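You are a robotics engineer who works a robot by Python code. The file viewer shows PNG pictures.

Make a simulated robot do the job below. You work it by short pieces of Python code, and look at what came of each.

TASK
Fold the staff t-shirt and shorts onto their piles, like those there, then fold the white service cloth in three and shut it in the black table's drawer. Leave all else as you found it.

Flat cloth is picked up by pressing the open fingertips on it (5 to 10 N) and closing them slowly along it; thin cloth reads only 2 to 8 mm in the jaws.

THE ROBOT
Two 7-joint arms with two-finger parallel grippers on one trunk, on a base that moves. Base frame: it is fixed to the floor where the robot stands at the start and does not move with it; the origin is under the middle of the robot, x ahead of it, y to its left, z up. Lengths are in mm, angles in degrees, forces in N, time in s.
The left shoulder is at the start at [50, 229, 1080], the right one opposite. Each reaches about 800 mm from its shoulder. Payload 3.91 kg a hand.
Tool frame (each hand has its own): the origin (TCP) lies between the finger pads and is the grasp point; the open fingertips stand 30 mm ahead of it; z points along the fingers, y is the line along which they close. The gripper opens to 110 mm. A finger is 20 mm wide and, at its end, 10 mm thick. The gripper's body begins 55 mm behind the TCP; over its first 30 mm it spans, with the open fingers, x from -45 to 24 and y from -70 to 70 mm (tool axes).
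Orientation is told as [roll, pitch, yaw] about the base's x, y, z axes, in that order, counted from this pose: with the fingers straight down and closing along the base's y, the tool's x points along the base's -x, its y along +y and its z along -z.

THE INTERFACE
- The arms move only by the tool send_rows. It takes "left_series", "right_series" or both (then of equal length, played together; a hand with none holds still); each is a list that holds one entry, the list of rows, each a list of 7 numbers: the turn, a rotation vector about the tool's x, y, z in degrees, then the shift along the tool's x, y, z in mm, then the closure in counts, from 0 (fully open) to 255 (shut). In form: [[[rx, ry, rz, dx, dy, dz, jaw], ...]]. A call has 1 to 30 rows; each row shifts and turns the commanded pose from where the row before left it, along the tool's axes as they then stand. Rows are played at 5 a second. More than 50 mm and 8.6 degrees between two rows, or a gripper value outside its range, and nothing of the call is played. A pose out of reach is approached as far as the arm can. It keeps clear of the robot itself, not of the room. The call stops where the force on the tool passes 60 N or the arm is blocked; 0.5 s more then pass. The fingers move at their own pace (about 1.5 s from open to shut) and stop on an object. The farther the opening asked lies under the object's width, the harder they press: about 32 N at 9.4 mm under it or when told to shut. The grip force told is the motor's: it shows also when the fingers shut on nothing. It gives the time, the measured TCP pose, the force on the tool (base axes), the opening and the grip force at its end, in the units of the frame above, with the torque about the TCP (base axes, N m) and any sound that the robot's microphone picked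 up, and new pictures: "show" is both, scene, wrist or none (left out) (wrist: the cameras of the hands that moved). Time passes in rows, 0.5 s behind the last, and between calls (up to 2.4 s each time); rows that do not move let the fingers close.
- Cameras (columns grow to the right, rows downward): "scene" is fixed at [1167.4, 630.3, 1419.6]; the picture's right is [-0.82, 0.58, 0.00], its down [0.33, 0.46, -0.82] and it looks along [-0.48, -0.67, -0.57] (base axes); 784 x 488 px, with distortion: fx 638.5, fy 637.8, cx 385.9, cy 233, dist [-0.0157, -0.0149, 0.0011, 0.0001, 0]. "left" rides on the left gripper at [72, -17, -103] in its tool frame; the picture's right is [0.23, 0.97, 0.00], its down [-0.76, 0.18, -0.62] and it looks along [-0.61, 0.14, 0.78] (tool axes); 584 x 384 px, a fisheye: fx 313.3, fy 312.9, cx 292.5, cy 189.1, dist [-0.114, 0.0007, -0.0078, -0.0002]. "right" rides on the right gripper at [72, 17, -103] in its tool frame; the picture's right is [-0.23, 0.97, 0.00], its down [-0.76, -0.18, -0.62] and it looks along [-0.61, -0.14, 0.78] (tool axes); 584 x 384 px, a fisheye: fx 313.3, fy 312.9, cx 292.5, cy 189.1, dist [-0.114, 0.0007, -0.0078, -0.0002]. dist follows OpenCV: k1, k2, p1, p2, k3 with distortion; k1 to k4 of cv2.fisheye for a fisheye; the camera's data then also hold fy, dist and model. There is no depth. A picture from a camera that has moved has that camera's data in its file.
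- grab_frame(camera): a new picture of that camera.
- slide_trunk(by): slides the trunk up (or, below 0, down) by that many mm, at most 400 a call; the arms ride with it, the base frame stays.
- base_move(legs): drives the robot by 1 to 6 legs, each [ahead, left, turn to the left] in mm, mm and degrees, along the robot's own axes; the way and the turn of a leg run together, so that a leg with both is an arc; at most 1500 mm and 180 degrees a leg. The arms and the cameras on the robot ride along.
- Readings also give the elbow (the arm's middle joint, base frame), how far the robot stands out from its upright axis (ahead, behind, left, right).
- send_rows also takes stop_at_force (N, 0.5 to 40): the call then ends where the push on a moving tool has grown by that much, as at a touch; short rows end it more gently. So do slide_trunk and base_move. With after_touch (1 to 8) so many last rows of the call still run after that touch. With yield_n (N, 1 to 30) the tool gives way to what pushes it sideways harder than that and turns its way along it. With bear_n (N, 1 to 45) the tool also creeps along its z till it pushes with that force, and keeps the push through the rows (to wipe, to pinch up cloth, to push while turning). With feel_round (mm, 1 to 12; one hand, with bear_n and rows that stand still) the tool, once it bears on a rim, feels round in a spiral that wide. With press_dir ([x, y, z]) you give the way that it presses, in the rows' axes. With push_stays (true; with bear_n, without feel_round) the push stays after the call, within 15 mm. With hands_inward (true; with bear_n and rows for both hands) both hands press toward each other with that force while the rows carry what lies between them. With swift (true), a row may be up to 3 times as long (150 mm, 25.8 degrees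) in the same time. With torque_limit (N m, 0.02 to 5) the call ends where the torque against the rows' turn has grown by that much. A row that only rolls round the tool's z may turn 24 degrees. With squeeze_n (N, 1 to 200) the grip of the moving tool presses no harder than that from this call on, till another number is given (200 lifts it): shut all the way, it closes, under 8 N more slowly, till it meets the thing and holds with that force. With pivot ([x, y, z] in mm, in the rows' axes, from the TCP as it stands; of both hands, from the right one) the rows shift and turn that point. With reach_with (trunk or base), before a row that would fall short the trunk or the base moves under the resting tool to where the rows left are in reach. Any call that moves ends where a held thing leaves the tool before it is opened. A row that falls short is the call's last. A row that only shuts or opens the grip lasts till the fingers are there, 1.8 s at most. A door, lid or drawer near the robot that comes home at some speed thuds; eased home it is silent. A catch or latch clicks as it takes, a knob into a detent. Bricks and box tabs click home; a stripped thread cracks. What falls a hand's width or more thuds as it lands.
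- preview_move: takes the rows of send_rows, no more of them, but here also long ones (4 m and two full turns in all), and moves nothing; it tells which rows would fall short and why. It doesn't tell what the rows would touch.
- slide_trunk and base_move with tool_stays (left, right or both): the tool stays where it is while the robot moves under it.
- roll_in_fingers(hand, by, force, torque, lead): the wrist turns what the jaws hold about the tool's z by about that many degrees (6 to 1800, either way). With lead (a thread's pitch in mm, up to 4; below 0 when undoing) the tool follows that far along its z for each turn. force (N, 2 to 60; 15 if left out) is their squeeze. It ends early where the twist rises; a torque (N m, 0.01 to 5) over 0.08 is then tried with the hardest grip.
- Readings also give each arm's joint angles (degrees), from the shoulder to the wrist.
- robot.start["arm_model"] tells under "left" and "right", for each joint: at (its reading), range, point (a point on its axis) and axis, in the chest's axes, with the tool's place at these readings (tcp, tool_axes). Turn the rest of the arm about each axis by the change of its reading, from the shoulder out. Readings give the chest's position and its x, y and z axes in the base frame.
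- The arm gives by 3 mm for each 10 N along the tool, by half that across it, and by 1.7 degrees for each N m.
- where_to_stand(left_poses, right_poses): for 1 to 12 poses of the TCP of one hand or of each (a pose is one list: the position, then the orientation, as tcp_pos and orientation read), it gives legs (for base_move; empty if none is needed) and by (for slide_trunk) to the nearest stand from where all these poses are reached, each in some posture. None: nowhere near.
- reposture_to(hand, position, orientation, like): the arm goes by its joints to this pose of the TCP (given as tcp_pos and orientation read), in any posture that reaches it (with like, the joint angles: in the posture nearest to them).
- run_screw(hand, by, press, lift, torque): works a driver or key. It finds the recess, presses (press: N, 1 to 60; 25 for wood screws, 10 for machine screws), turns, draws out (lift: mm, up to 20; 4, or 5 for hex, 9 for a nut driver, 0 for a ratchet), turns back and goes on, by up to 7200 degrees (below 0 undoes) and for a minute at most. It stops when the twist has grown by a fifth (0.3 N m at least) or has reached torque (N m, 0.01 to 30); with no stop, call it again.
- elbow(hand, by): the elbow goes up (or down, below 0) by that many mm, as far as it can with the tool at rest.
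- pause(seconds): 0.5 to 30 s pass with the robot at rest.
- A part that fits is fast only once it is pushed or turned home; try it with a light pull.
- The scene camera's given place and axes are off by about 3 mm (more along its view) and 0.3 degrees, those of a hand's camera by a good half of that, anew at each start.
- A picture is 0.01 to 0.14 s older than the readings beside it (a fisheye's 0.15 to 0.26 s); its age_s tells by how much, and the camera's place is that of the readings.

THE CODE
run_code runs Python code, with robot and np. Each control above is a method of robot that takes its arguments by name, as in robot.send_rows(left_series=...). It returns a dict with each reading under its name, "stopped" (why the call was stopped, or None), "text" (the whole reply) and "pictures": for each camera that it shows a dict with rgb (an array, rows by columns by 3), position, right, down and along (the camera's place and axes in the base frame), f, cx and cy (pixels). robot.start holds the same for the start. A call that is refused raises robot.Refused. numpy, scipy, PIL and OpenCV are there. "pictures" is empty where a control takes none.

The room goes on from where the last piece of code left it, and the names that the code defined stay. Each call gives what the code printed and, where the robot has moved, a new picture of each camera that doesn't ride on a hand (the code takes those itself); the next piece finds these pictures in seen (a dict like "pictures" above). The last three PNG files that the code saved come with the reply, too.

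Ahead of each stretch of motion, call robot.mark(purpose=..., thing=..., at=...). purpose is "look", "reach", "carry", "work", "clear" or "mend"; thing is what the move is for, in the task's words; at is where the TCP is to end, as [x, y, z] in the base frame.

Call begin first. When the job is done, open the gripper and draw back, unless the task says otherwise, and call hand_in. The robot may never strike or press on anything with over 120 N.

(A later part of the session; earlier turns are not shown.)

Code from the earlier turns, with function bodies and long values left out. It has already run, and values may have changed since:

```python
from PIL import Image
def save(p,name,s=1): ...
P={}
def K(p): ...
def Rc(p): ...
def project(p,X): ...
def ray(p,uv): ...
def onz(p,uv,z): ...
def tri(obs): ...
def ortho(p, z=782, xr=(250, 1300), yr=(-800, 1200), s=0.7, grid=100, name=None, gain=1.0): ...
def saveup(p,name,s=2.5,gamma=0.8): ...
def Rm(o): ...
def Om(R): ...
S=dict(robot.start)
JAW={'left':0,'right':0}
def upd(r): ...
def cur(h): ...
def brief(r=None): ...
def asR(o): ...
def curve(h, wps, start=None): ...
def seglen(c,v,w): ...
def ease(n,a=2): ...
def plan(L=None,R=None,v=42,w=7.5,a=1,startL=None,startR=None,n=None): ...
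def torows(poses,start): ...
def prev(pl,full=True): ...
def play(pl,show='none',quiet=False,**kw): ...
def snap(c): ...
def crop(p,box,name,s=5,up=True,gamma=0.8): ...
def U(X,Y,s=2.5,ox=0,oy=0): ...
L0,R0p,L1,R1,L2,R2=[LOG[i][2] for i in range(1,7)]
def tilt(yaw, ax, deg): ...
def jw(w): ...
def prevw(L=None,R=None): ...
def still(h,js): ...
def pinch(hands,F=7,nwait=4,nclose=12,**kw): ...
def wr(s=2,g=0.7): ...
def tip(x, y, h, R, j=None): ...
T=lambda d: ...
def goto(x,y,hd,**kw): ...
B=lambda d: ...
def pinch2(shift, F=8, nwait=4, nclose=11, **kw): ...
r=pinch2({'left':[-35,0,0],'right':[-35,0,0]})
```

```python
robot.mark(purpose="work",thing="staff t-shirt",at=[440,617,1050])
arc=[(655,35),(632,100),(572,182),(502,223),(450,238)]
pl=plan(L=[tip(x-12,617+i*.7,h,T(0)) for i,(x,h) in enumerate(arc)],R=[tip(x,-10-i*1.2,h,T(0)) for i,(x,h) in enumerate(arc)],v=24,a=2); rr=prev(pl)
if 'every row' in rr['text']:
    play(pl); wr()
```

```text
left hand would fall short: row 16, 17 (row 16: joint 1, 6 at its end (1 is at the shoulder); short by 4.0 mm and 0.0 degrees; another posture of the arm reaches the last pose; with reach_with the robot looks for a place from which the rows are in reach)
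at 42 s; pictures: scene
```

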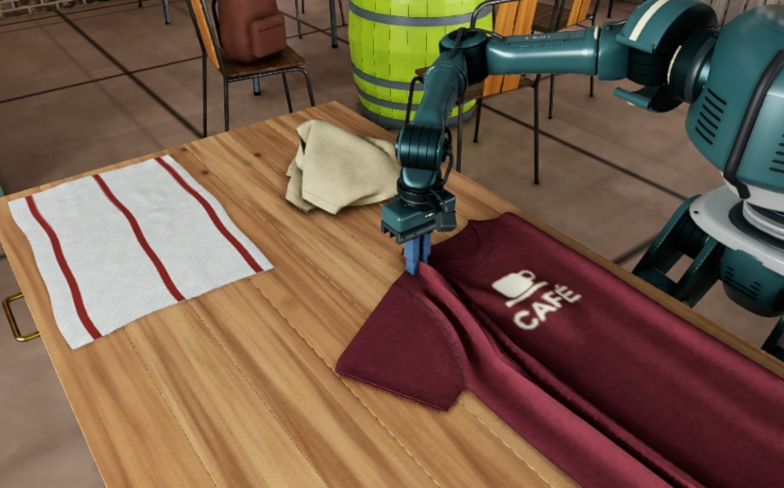

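```python
tl=[0,3,8,12,15]
pl=plan(L=[tip(x-12,617+i*.7,h,B(tl[i])) for i,(x,h) in enumerate(arc)],R=[tip(x,-10-i*1.2,h,B(tl[i])) for i,(x,h) in enumerate(arc)],v=24,a=2); rr=prev(pl)
if 'every row' in rr['text']:
    play(pl); wr()
```

```text
every row is in reach
t 45.3 stopped: None base [192.3, 284.2, -1.6] chest [192.0, 283.6, 1077.6]
  left [446.1, 617.5, 1044.5] [-15.3, 0.8, -88.3] F [0.7, -0.9, 0.2] w 4.2 g 29.4 q [169.8, 79.4, -142.1, 127.1, 127.7, -115.1, -37.7] el [282.1, 814.0, 1143.6]
  right [456.7, -14.1, 1042.3] [-15.5, 0.6, -88.6] F [0.0, 1.2, 0.2] w 3.6 g 31.5 q [118.0, 72.1, -89.4, 125.1, -52.7, 115.0, -31.4] el [330.7, -237.0, 1131.8]
  > left joints allow a turn about the tool's z of: [130.0, -210.0]
  > right joints allow a turn about the tool's z of: [210.0, -140.0]
at 45 s; pictures: scene, l.png, r.png
```

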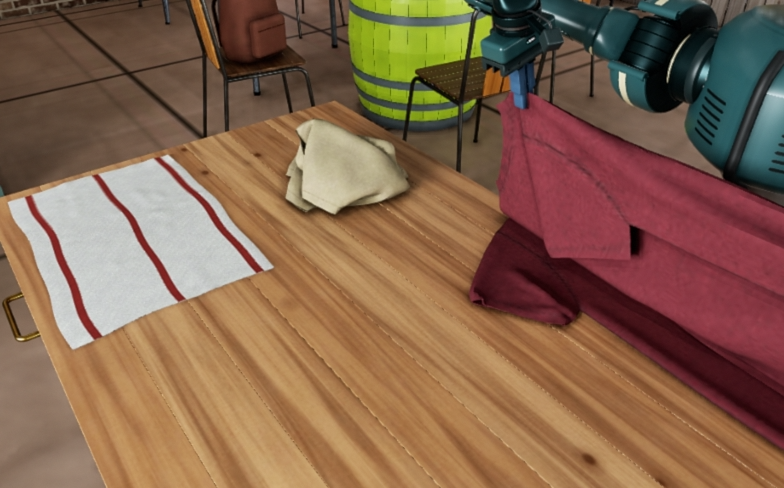

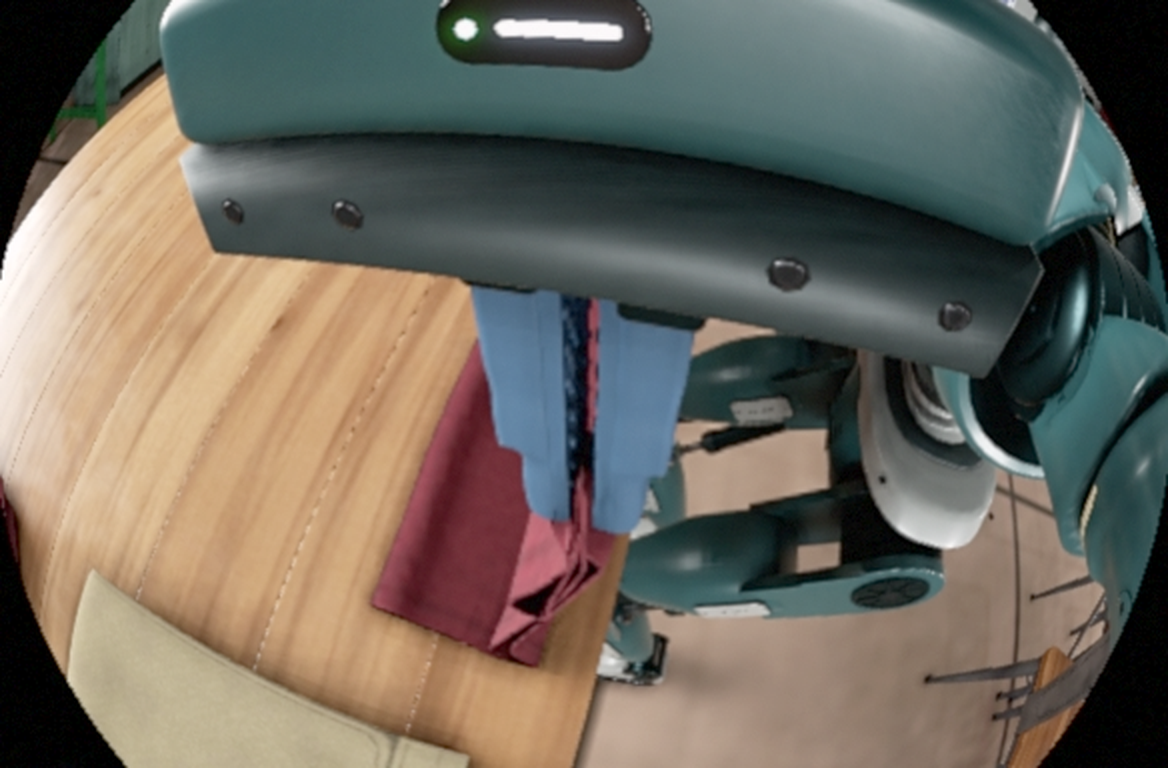

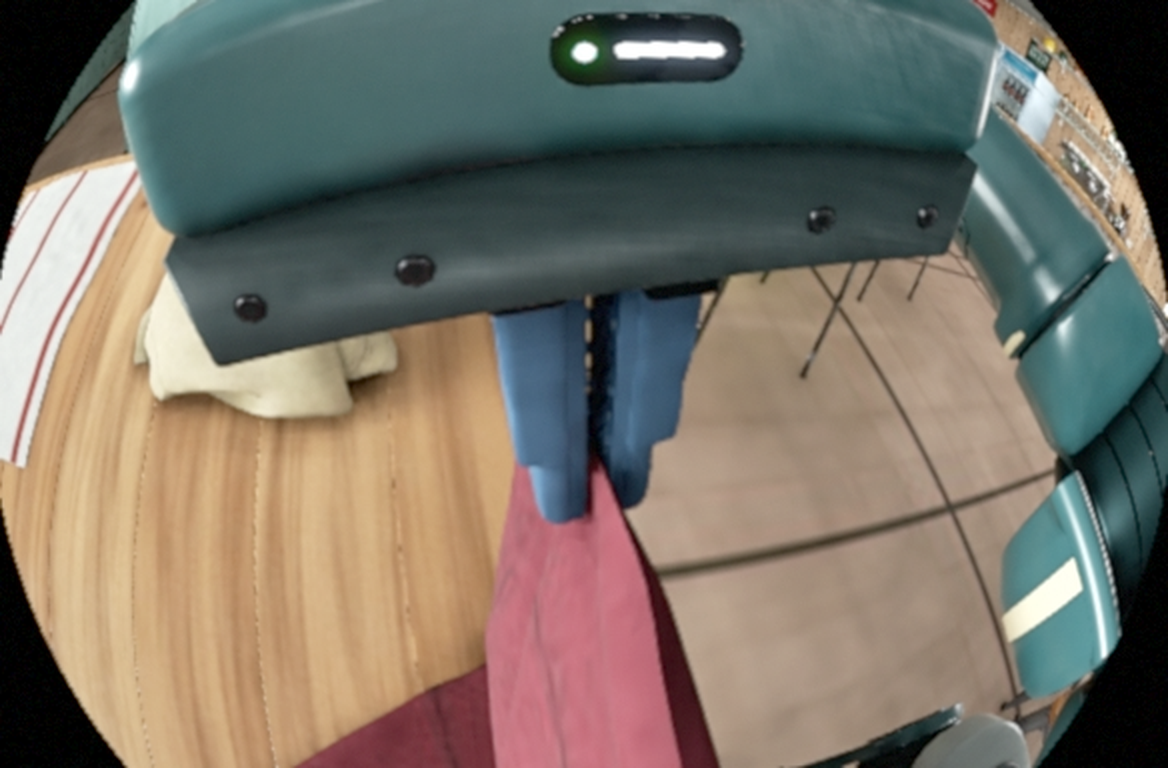

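```python
sc=snap('scene'); crop(sc,(440,60,784,420),'a.png',3,gamma=0.6)
ortho(sc,z=786,xr=(350,800),yr=(-150,550),s=1.5,grid=50,name='o.png',gain=1.6)
for x in (450,480,510): 
    d=ray(sc,(551,257)); t=(x-sc['position'][0])/d[0]; print(sc['position']+t*d, end=' ')
    d=ray(sc,(630,259)); t=(x-sc['position'][0])/d[0]; print(sc['position']+t*d)
```

```text
[450.   94.6 782.9] [450.  231.9 863. ]
[480.  117.  809.5] [480.  248.6 886.3]
[510.  139.4 836.1] [510.  265.2 909.5]
at 47 s; pictures: a.png, o.png
```

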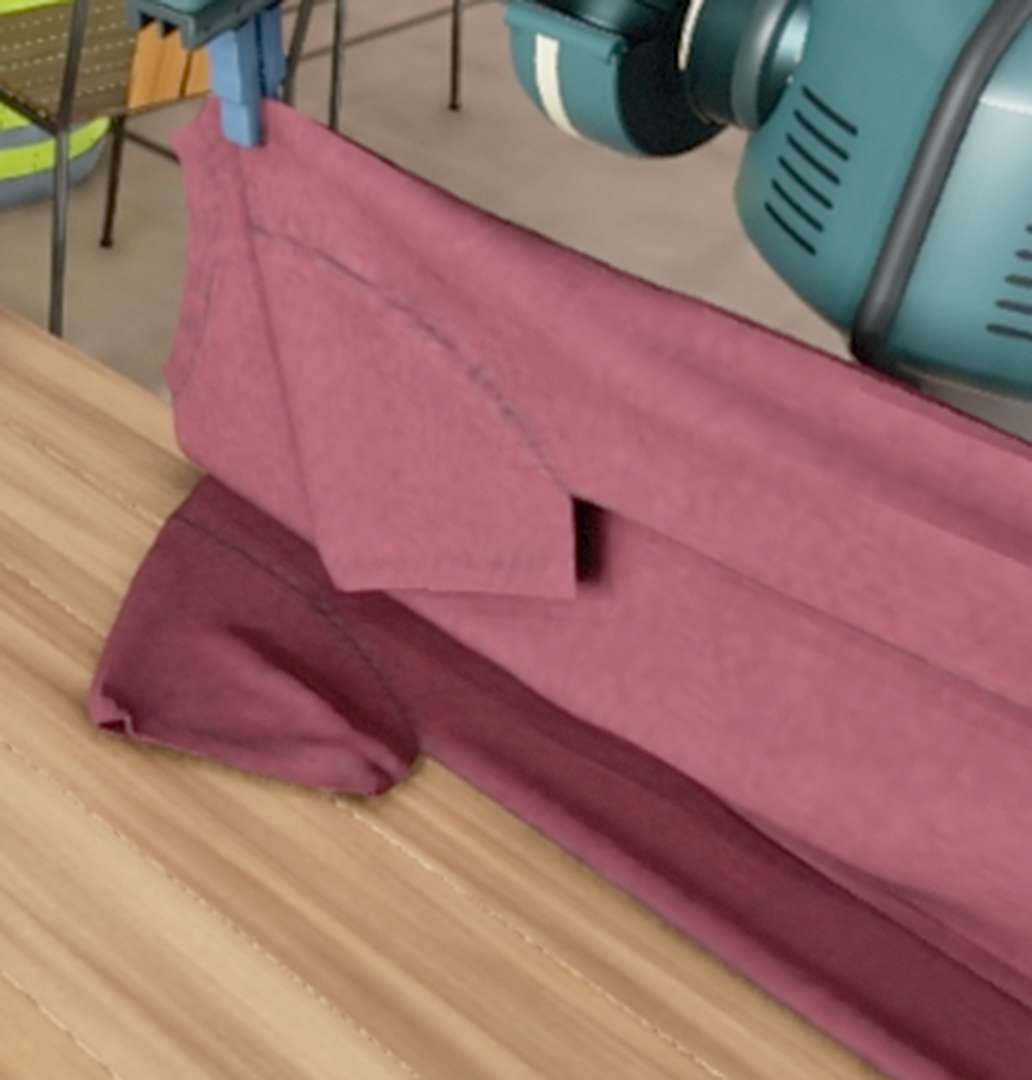

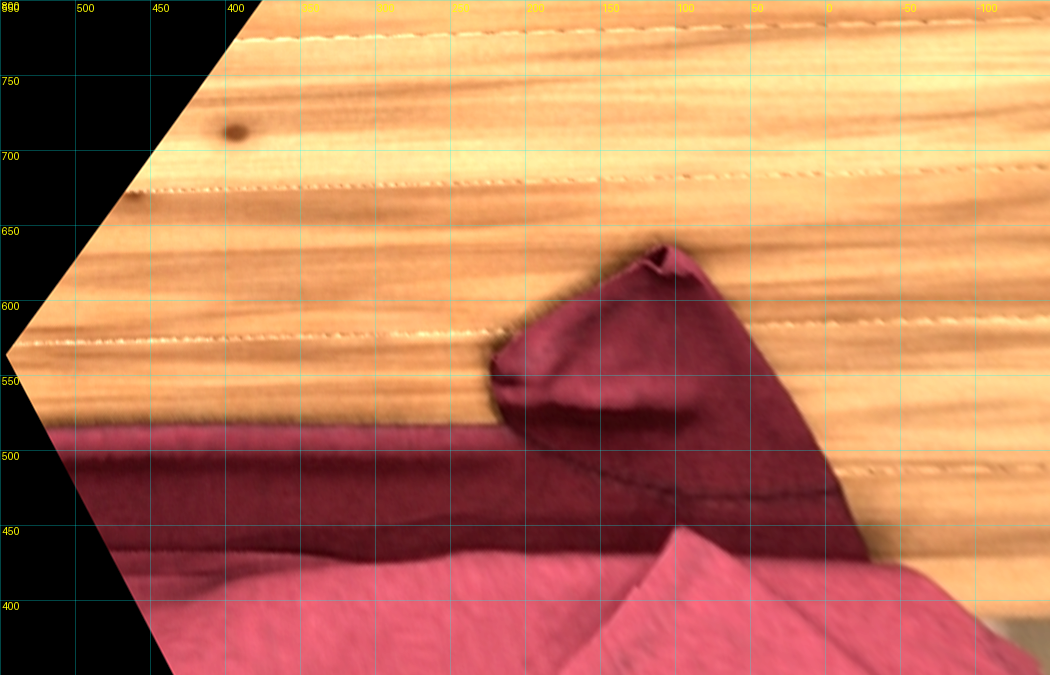

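```python
path=[(478,212,20),(520,152,28),(560,96,35),(616,52,38)]
pl=plan(L=[tip(x-12,620,h,B(t)) for x,h,t in path],R=[tip(x,-16,h,B(t)) for x,h,t in path],v=20,a=2); rr=prev(pl)
if 'every row' in rr['text']:
    play(pl); wr()
    crop(snap('scene'),(380,100,784,488),'a.png',2.5,gamma=0.6)
```

```text
every row is in reach
t 50.3 stopped: None base [192.3, 284.2, -1.6] chest [192.2, 283.1, 1077.3]
  left [621.1, 619.7, 854.2] [-37.8, 0.8, -89.0] F [0.3, -1.4, -0.1] w 4.2 g 29.1 q [103.9, 46.3, -127.4, 76.0, 122.3, -101.4, -65.8] el [477.3, 720.0, 1119.5]
  right [637.4, -17.0, 855.8] [-37.8, 0.5, -89.0] F [0.2, 1.2, -0.7] w 3.6 g 32.7 q [94.6, 38.1, -112.4, 68.9, -62.5, 107.2, -64.2] el [488.7, -130.8, 1089.7]
  > left joints allow a turn about the tool's z of: [110.0, -240.0]
  > right joints allow a turn about the tool's z of: [240.0, -110.0]
at 50 s; pictures: scene, l.png, r.png, a.png
```

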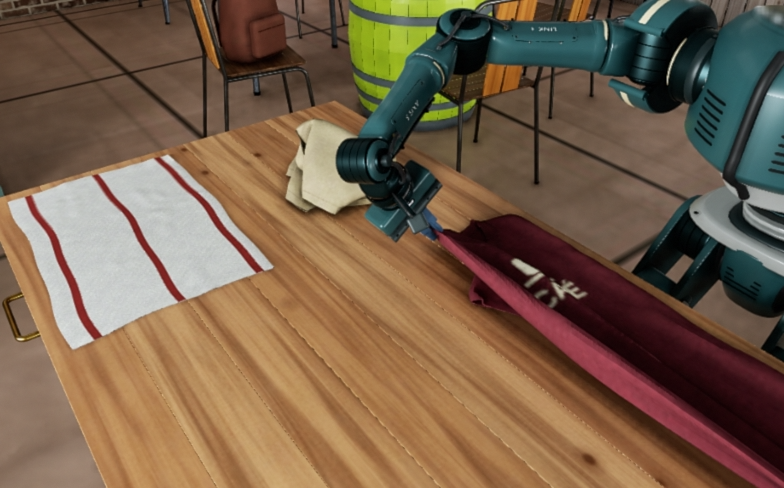

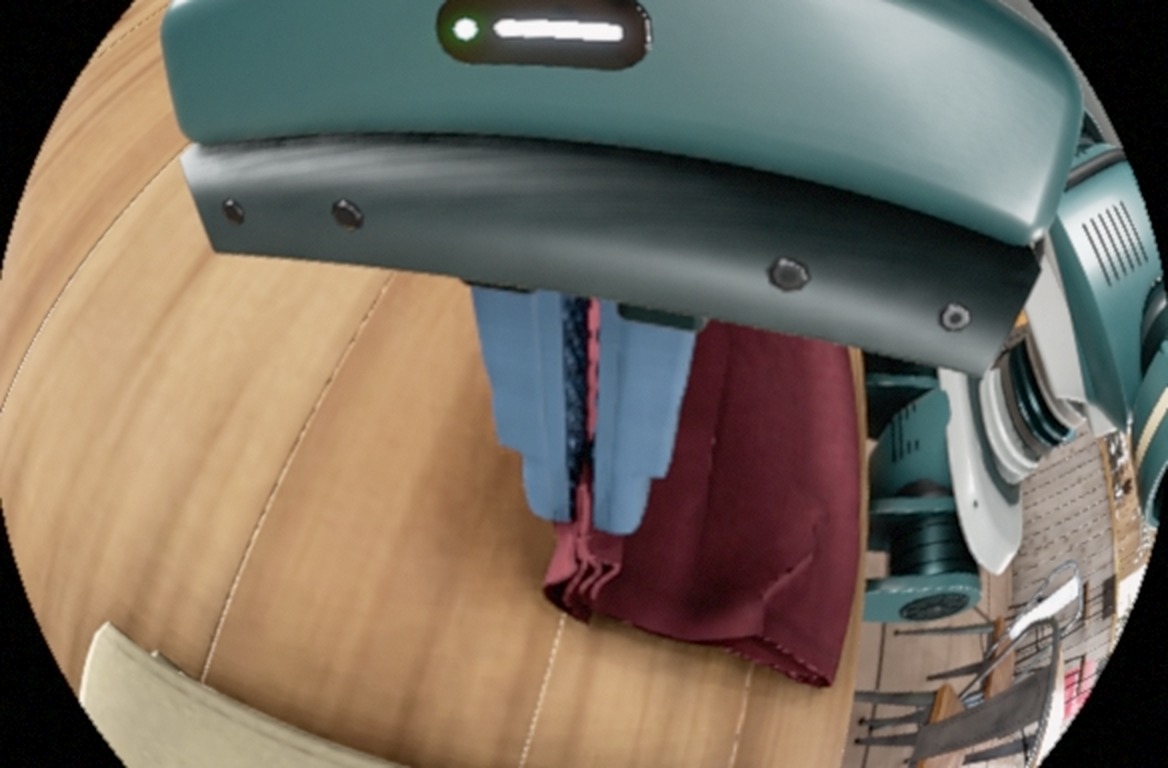

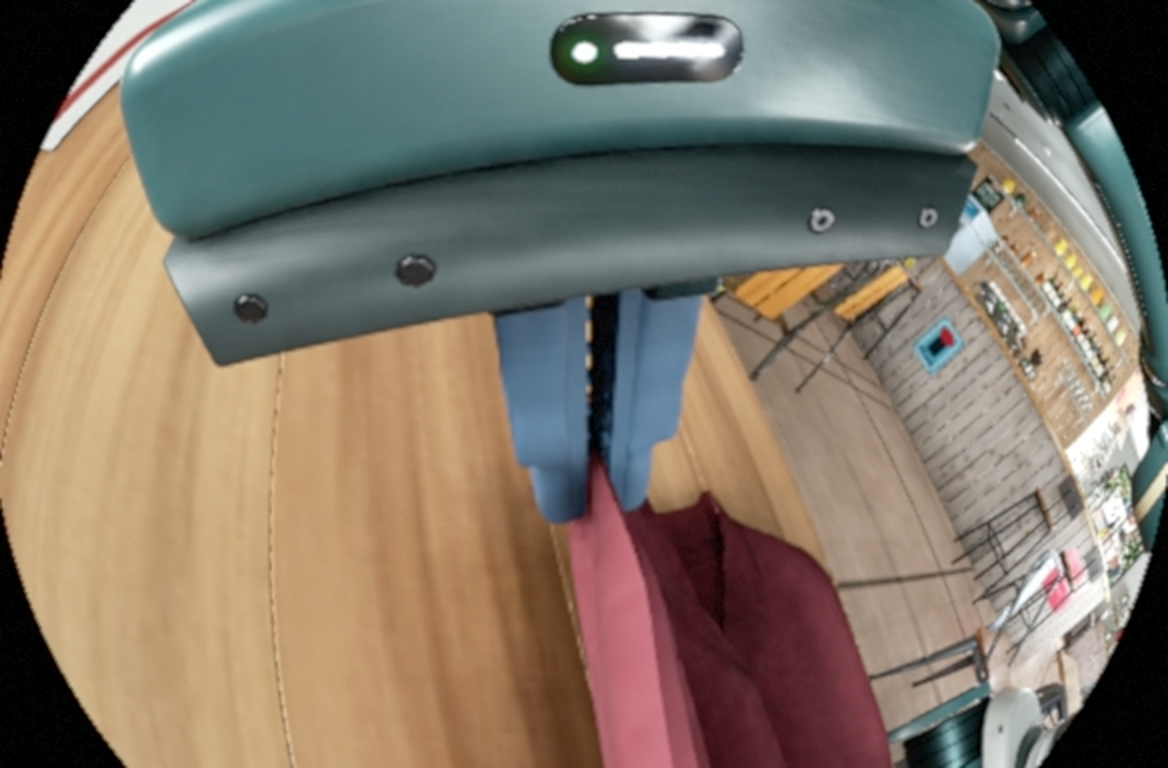

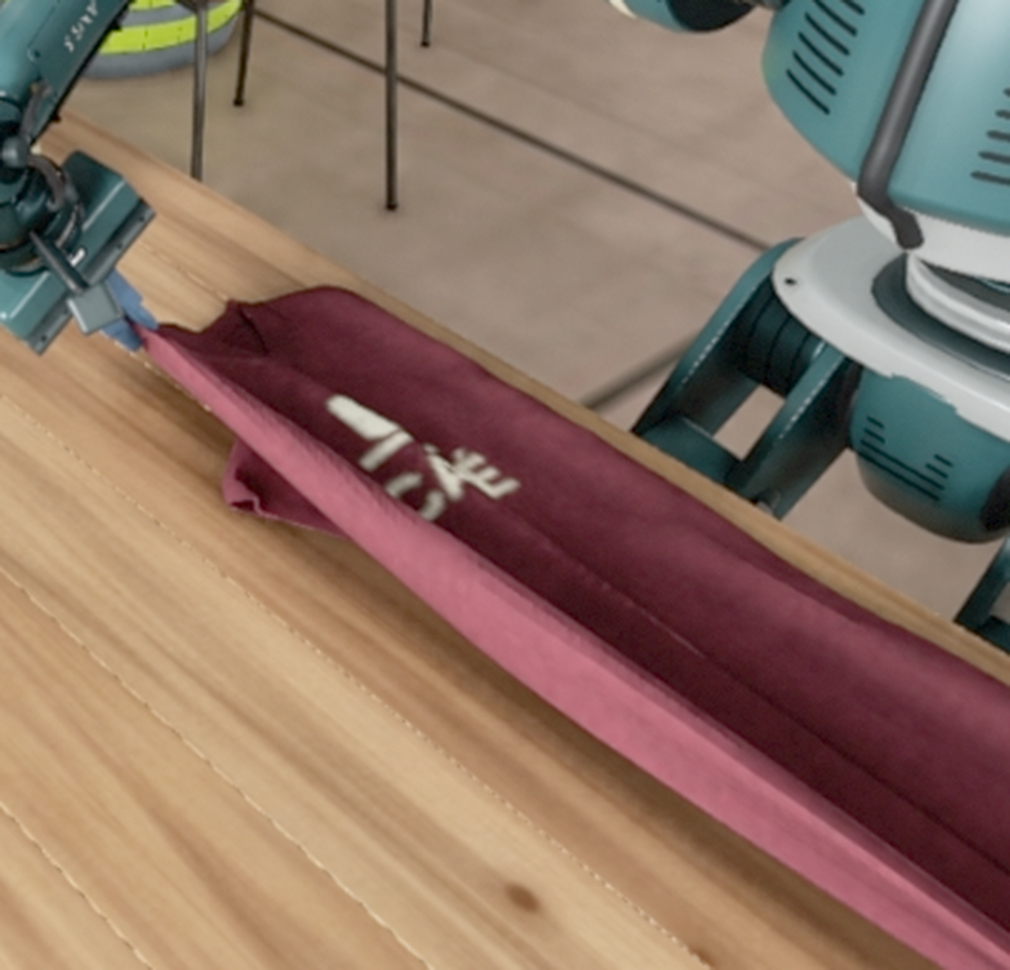

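```python
path=[(652,32,40),(672,17,42)]
pl=plan(L=[tip(x-14,620,h,B(t)) for x,h,t in path],R=[tip(x,-16,h,B(t)) for x,h,t in path],v=14,a=1); rr=prev(pl)
if 'every row' in rr['text']:
    play(pl); wr()
    ortho(snap('scene'),z=795,xr=(350,800),yr=(-150,550),s=2,grid=50,name='o.png',gain=1.6)
```

```text
every row is in reach
t 52.1 stopped: None base [192.3, 284.2, -1.6] chest [192.1, 283.0, 1077.3]
  left [678.3, 618.5, 819.1] [-42.3, 0.9, -89.1] F [-0.8, -0.3, 0.1] w 4.2 g 29.3 q [90.7, 31.0, -124.9, 44.7, 123.4, -108.7, -79.4] el [527.3, 648.2, 1068.2]
  right [691.0, -14.7, 821.1] [-41.9, 1.0, -88.5] F [-0.2, 2.2, -0.5] w 3.6 g 32.0 q [85.1, 20.1, -113.2, 33.0, -64.5, 114.3, -82.1] el [529.5, -41.7, 1045.3]
  > left joints allow a turn about the tool's z of: [90.0, -250.0]
  > right joints allow a turn about the tool's z of: [260.0, -90.0]
at 52 s; pictures: scene, l.png, r.png, o.png
```

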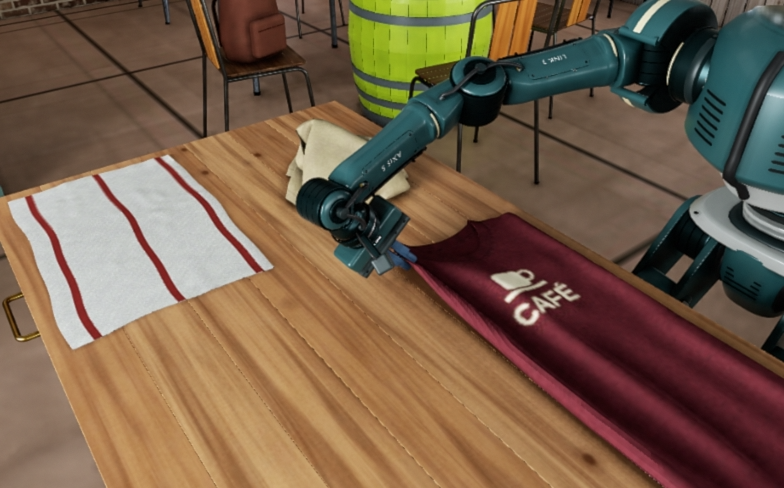

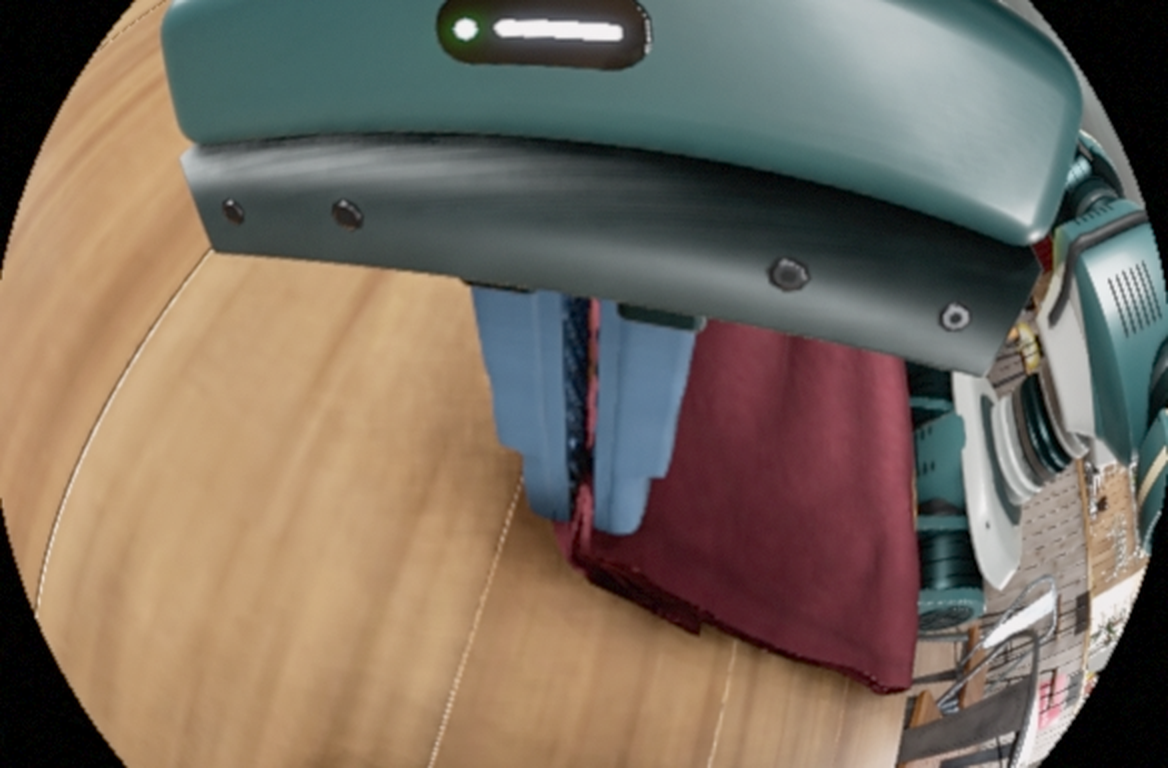

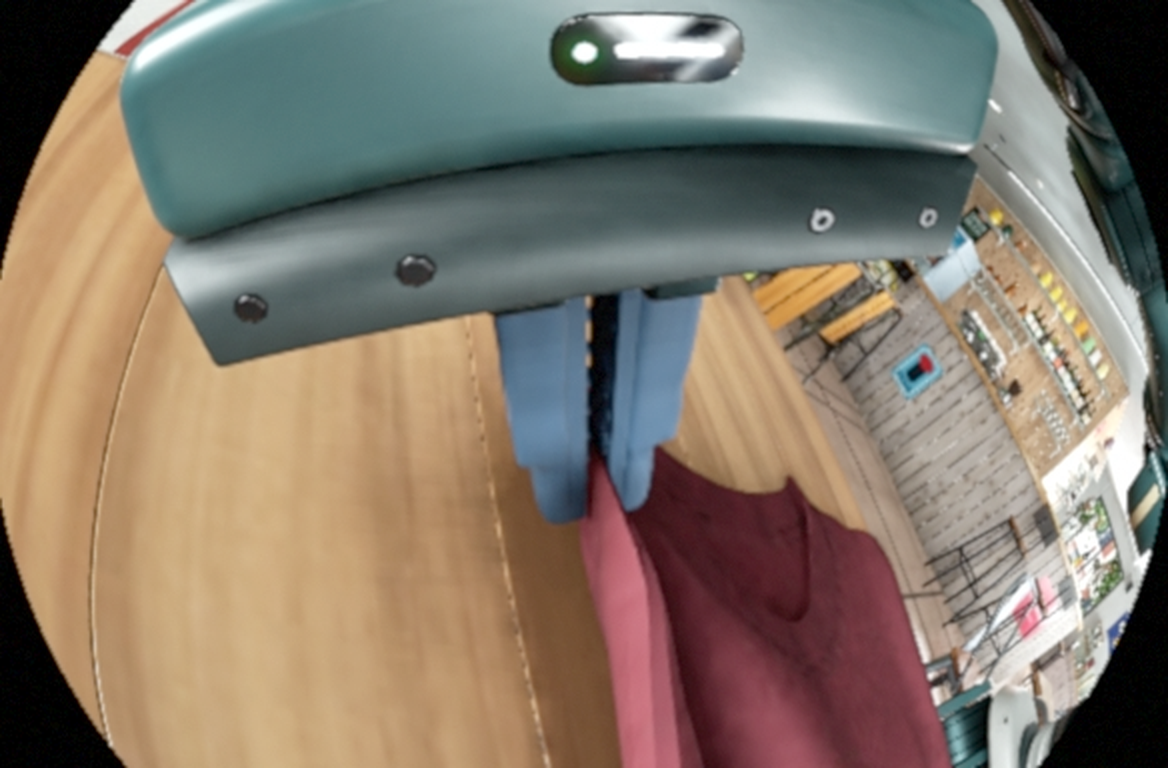

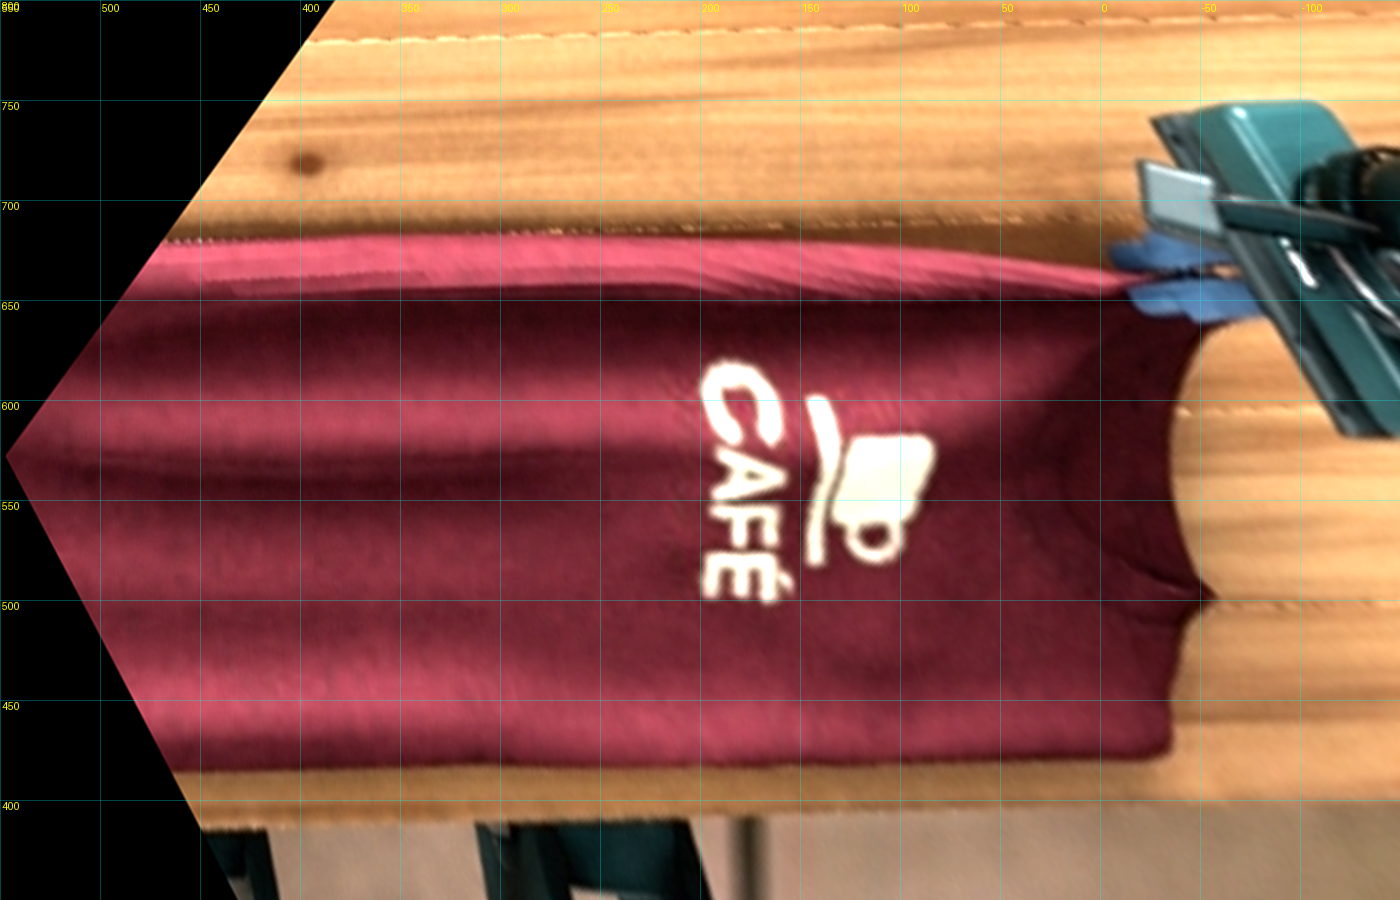

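```python
robot.mark(purpose="clear",thing="staff t-shirt",at=[660,620,960])
Lw=[tip(664,620,15,B(39),255),tip(666,623,21,B(38),jw(24)),tip(672,660,24,B(35),jw(26)),tip(672,668,80,B(20),jw(50)),([640,600,980],Rm([0,0,-110]),jw(80))]
Rw=[tip(678,-16,15,B(39),255),tip(680,-20,21,B(38),jw(24)),tip(684,-70,24,B(35),jw(26)),tip(684,-78,80,B(20),jw(50)),([610,20,980],Rm([0,0,-110]),jw(80))]
def chain(*ps):
    out={}
    for p in ps:
        for h in p: out.setdefault(h,[]).extend(p[h])
    return out
def last(p): return {('startL' if h=='left' else 'startR'):p[h][-1] for h in p}
p0=plan(L=Lw[:1],R=Rw[:1],v=10,a=0)
p1=plan(L=Lw[1:2],R=Rw[1:2],a=0,n=2,**last(p0))
p2=plan(L=Lw[2:3],R=Rw[2:3],v=14,a=0,**last(p1))
p3=plan(L=Lw[3:],R=Rw[3:],v=35,a=1,**last(p2))
pl=chain(p0,p1,p2,p3); rr=prev(pl)
if 'every row' in rr['text']:
    play(pl); wr()
    ortho(snap('scene'),z=795,xr=(350,800),yr=(-150,550),s=2,grid=50,name='o.png',gain=1.6)
```

```text
every row is in reach
t 56.0 stopped: None base [192.3, 284.2, -1.6] chest [192.9, 283.4, 1077.2]
  left [639.6, 600.6, 981.4] [-0.3, 0.2, -109.9] F [0.6, 0.8, 0.3] w 79.7 g 0.0 q [127.2, 61.1, -120.5, 102.6, 107.1, -89.7, -71.7] el [393.1, 770.1, 1169.9]
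  right [610.1, 17.3, 978.4] [-0.2, 0.1, -110.0] F [-0.4, -0.1, 0.5] w 80.2 g 0.1 q [117.5, 56.0, -107.4, 109.2, -73.7, 90.6, -20.6] el [399.6, -198.4, 1157.6]
  > left joints allow a turn about the tool's z of: [100.0, -250.0]
  > right joints allow a turn about the tool's z of: [200.0, -150.0]
at 56 s; pictures: scene, l.png, r.png, o.png
```

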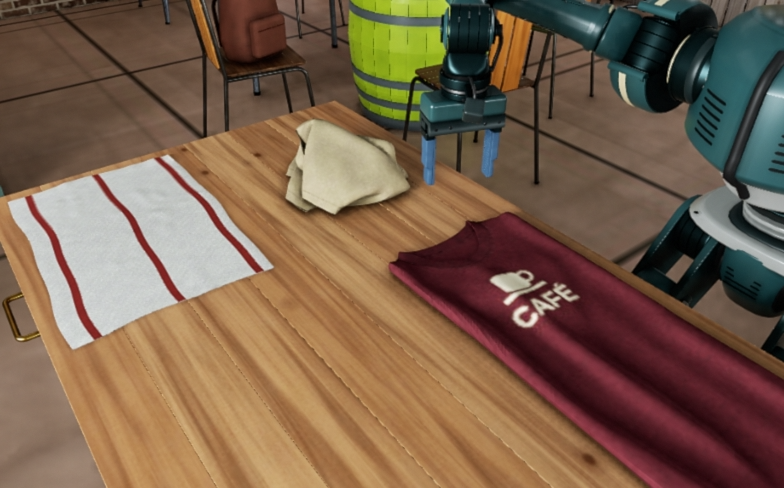

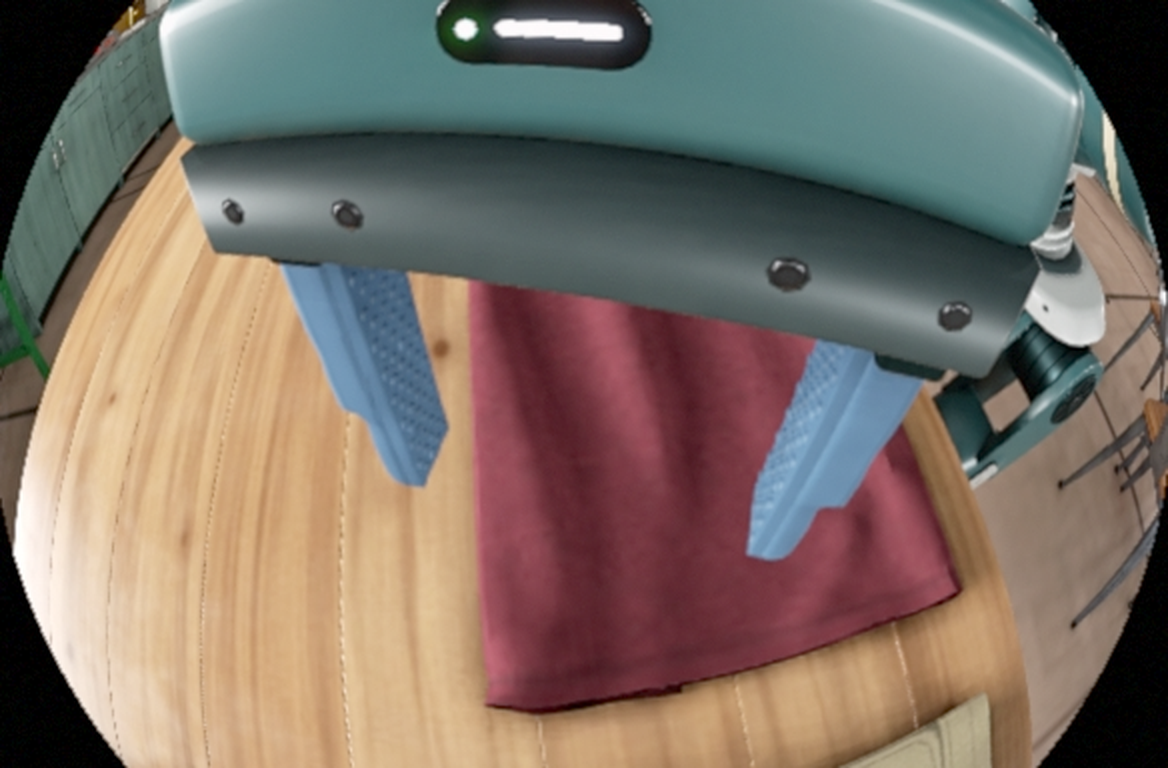

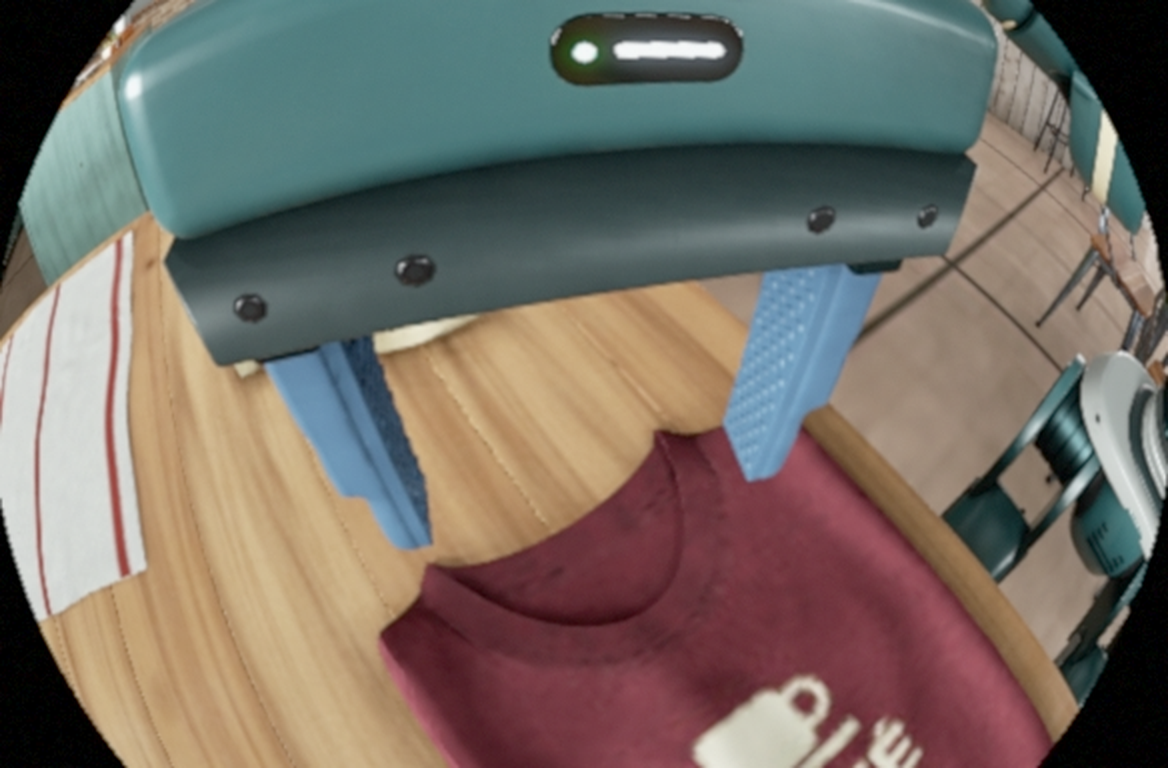

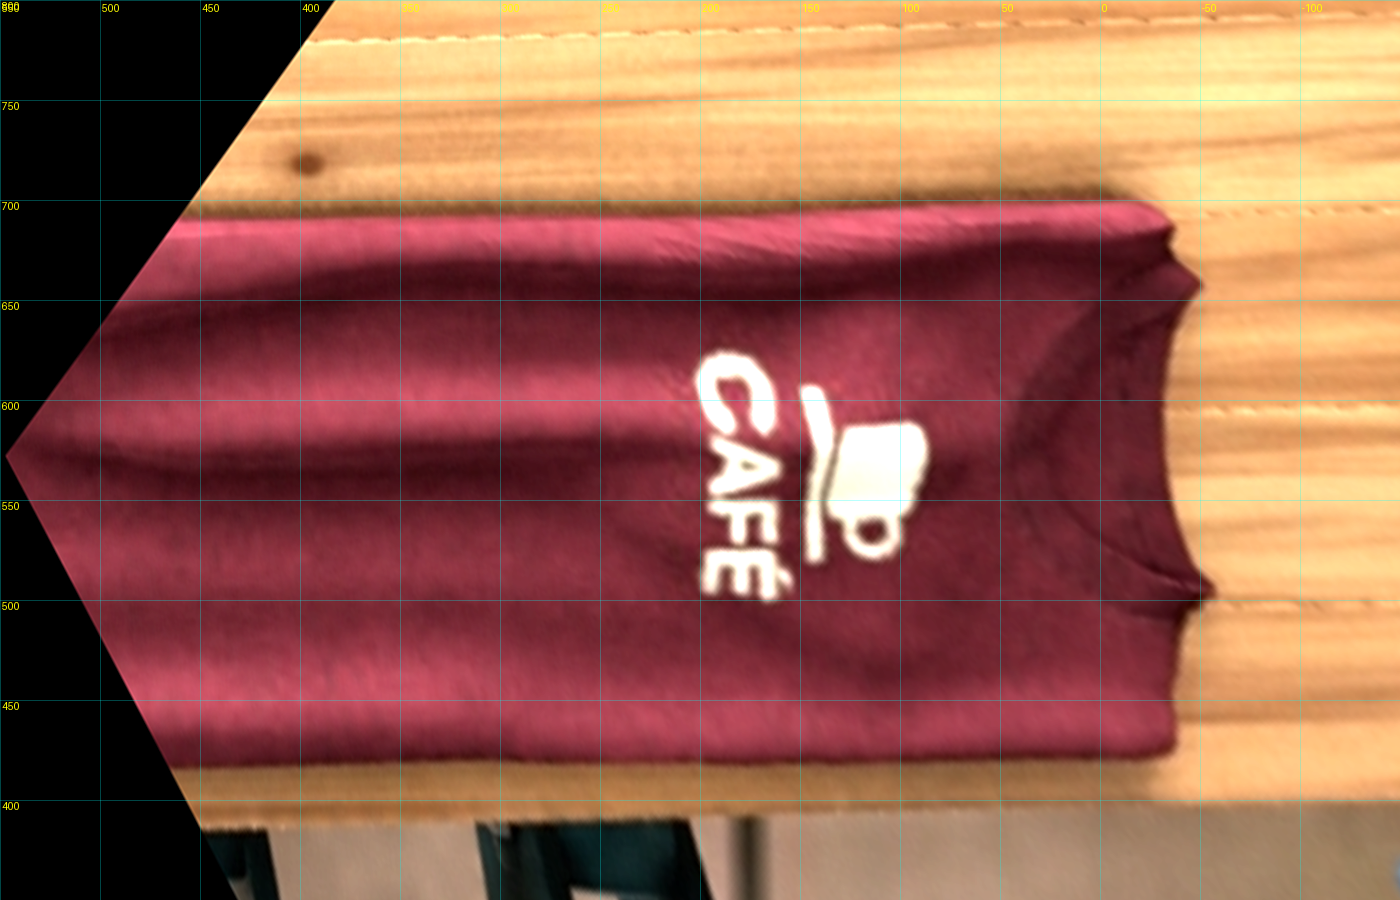

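```python
robot.mark(purpose="reach",thing="staff t-shirt",at=[666,301,830])
r=upd(robot.base_move(legs=[goto(120,300,0)])); brief(r)
Y=lambda y: Rm([0,0,y])
r=prevw(L=[([666,301,900],Y(-178.5)),([666,301,815],None),([666,301,1000],None),([560,410,1030],tilt(-88.5,0,20))],
        R=[([447,295,900],Y(-178.5)),([447,295,815],None),([447,295,1000],None),([560,190,1030],tilt(-88.5,0,20))])
```

```text
t 57.2 stopped: None base [121.1, 299.7, 0.0] chest [119.1, 298.2, 1077.7]
  left [558.1, 627.4, 981.6] [0.0, 0.2, -108.4] F [-0.3, -0.1, 0.7] w 79.7 g 0.0 q [127.2, 61.4, -120.4, 102.7, 107.1, -89.5, -71.8] el [303.4, 789.2, 1169.2]
  right [543.1, 43.4, 979.1] [-0.2, 0.1, -108.5] F [0.0, -0.2, 0.3] w 80.2 g 0.1 q [117.5, 56.0, -107.4, 109.2, -73.7, 90.6, -20.7] el [339.0, -175.8, 1155.5]
every row is in reach
at 57 s; pictures: scene
```

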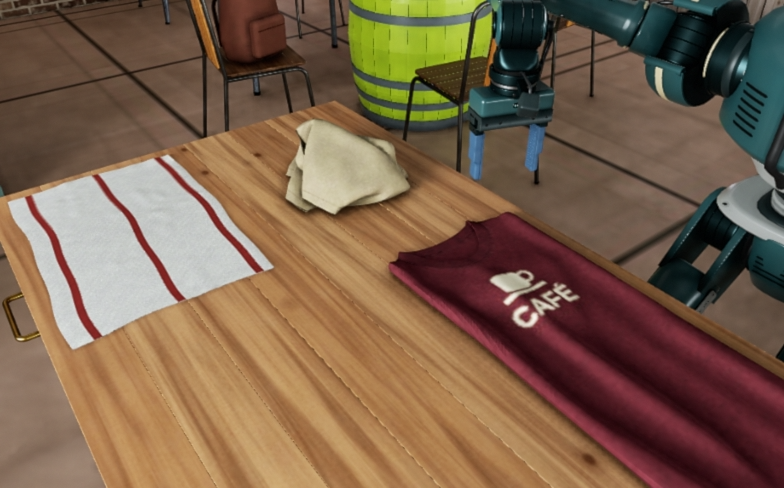

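```python
play(plan(L=[([664,315,890],Y(-178.5),jw(90)),([664,301,826],None)],R=[([447,285,890],Y(-178.5),jw(90)),([447,295,826],None)],v=40,w=8))
snap('left');snap('right')
a=ortho(P['left'],z=790,xr=(560,760),yr=(200,400),s=3,grid=50,gain=1.4); b=ortho(P['right'],z=790,xr=(350,550),yr=(200,400),s=3,grid=50,gain=1.4)
Image.fromarray(np.hstack([np.array(a),np.array(b)])).save('o.png')
```

```text
t 60.7 stopped: None base [120.7, 299.8, 0.0] chest [118.2, 297.1, 1077.3]
  left [663.8, 300.9, 827.2] [0.3, -0.1, -178.5] F [0.2, -0.1, -0.7] w 89.8 g 0.1 q [94.9, 3.1, -112.1, 60.5, 105.7, -73.5, -124.3] el [477.2, 526.2, 1092.8]
  right [446.3, 296.2, 824.4] [0.0, -0.1, -178.3] F [-0.9, 0.3, 0.6] w 90.2 g 0.0 q [107.4, 9.9, -118.2, 114.5, -83.2, 60.6, 96.6] el [465.8, 34.2, 1160.1]
  > left joints allow a turn about the tool's z of: [40.0, -310.0]
  > right joints allow a turn about the tool's z of: [110.0, -270.0]
at 61 s; pictures: scene, o.png
```

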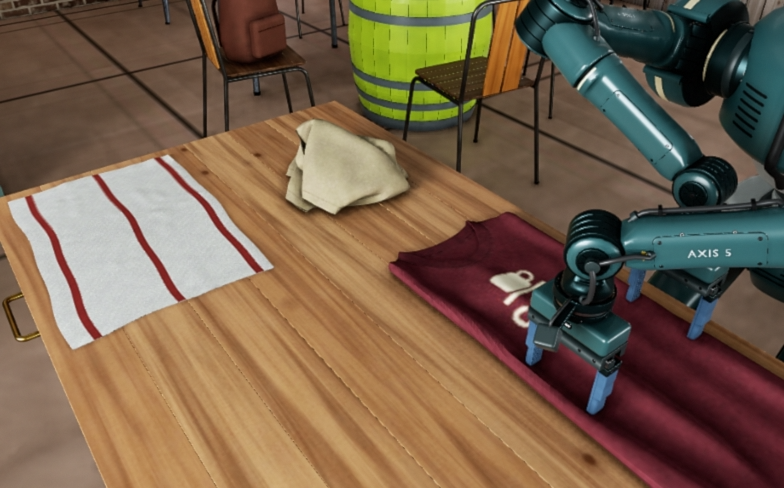

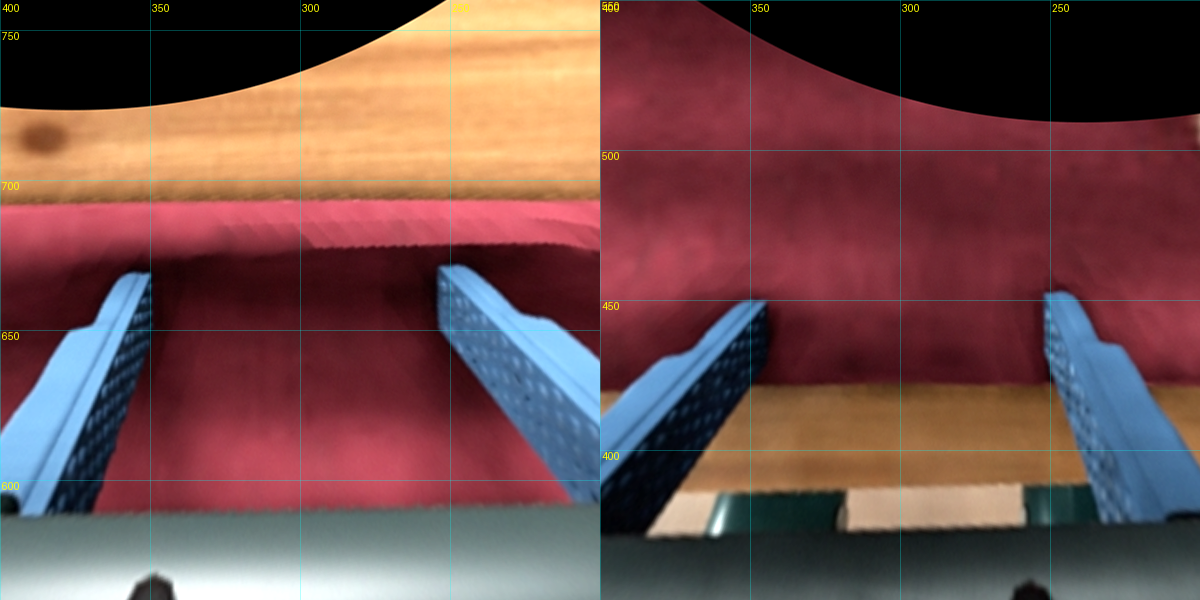

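```python
def pinch2(shift,F=8,nwait=4,nclose=11,**kw):
    a={}
    for h,d in shift.items():
        R=cur(h)[1]; dl=R.T@np.array(d,float)/nclose; dl[2]=0
        a[h+'_series']=[still(h,[JAW[h]]*nwait)+[[0,0,0,*map(float,dl),int(round(j))] for j in np.linspace(JAW[h],255,nclose+1)[1:]]+still(h,[255]*2)]
    r=upd(robot.send_rows(bear_n=F,show='none',**a,**kw))
    for h in shift: JAW[h]=255
    brief(r); return r
r=pinch2({'left':[3,0,0],'right':[-3,0,0]},F=10,nwait=5,nclose=14)
wr()
```

```text
t 68.7 stopped: None base [120.7, 299.8, 0.0] chest [118.0, 297.7, 1077.7]
  left [665.3, 300.8, 813.9] [0.2, 0.0, -178.4] F [-2.5, 0.3, 10.9] w 7.6 g 27.6 q [92.8, 2.4, -111.5, 58.3, 104.2, -73.4, -125.1] el [477.1, 521.5, 1085.7]
  right [443.5, 295.5, 815.6] [0.1, 0.0, -178.6] F [2.0, 0.0, 11.7] w 9.4 g 31.7 q [106.2, 9.3, -119.1, 114.3, -85.1, 59.9, 98.1] el [469.2, 36.6, 1151.1]
  > left joints allow a turn about the tool's z of: [40.0, -310.0]
  > right joints allow a turn about the tool's z of: [70.0, -270.0]
at 69 s; pictures: scene, l.png, r.png
```

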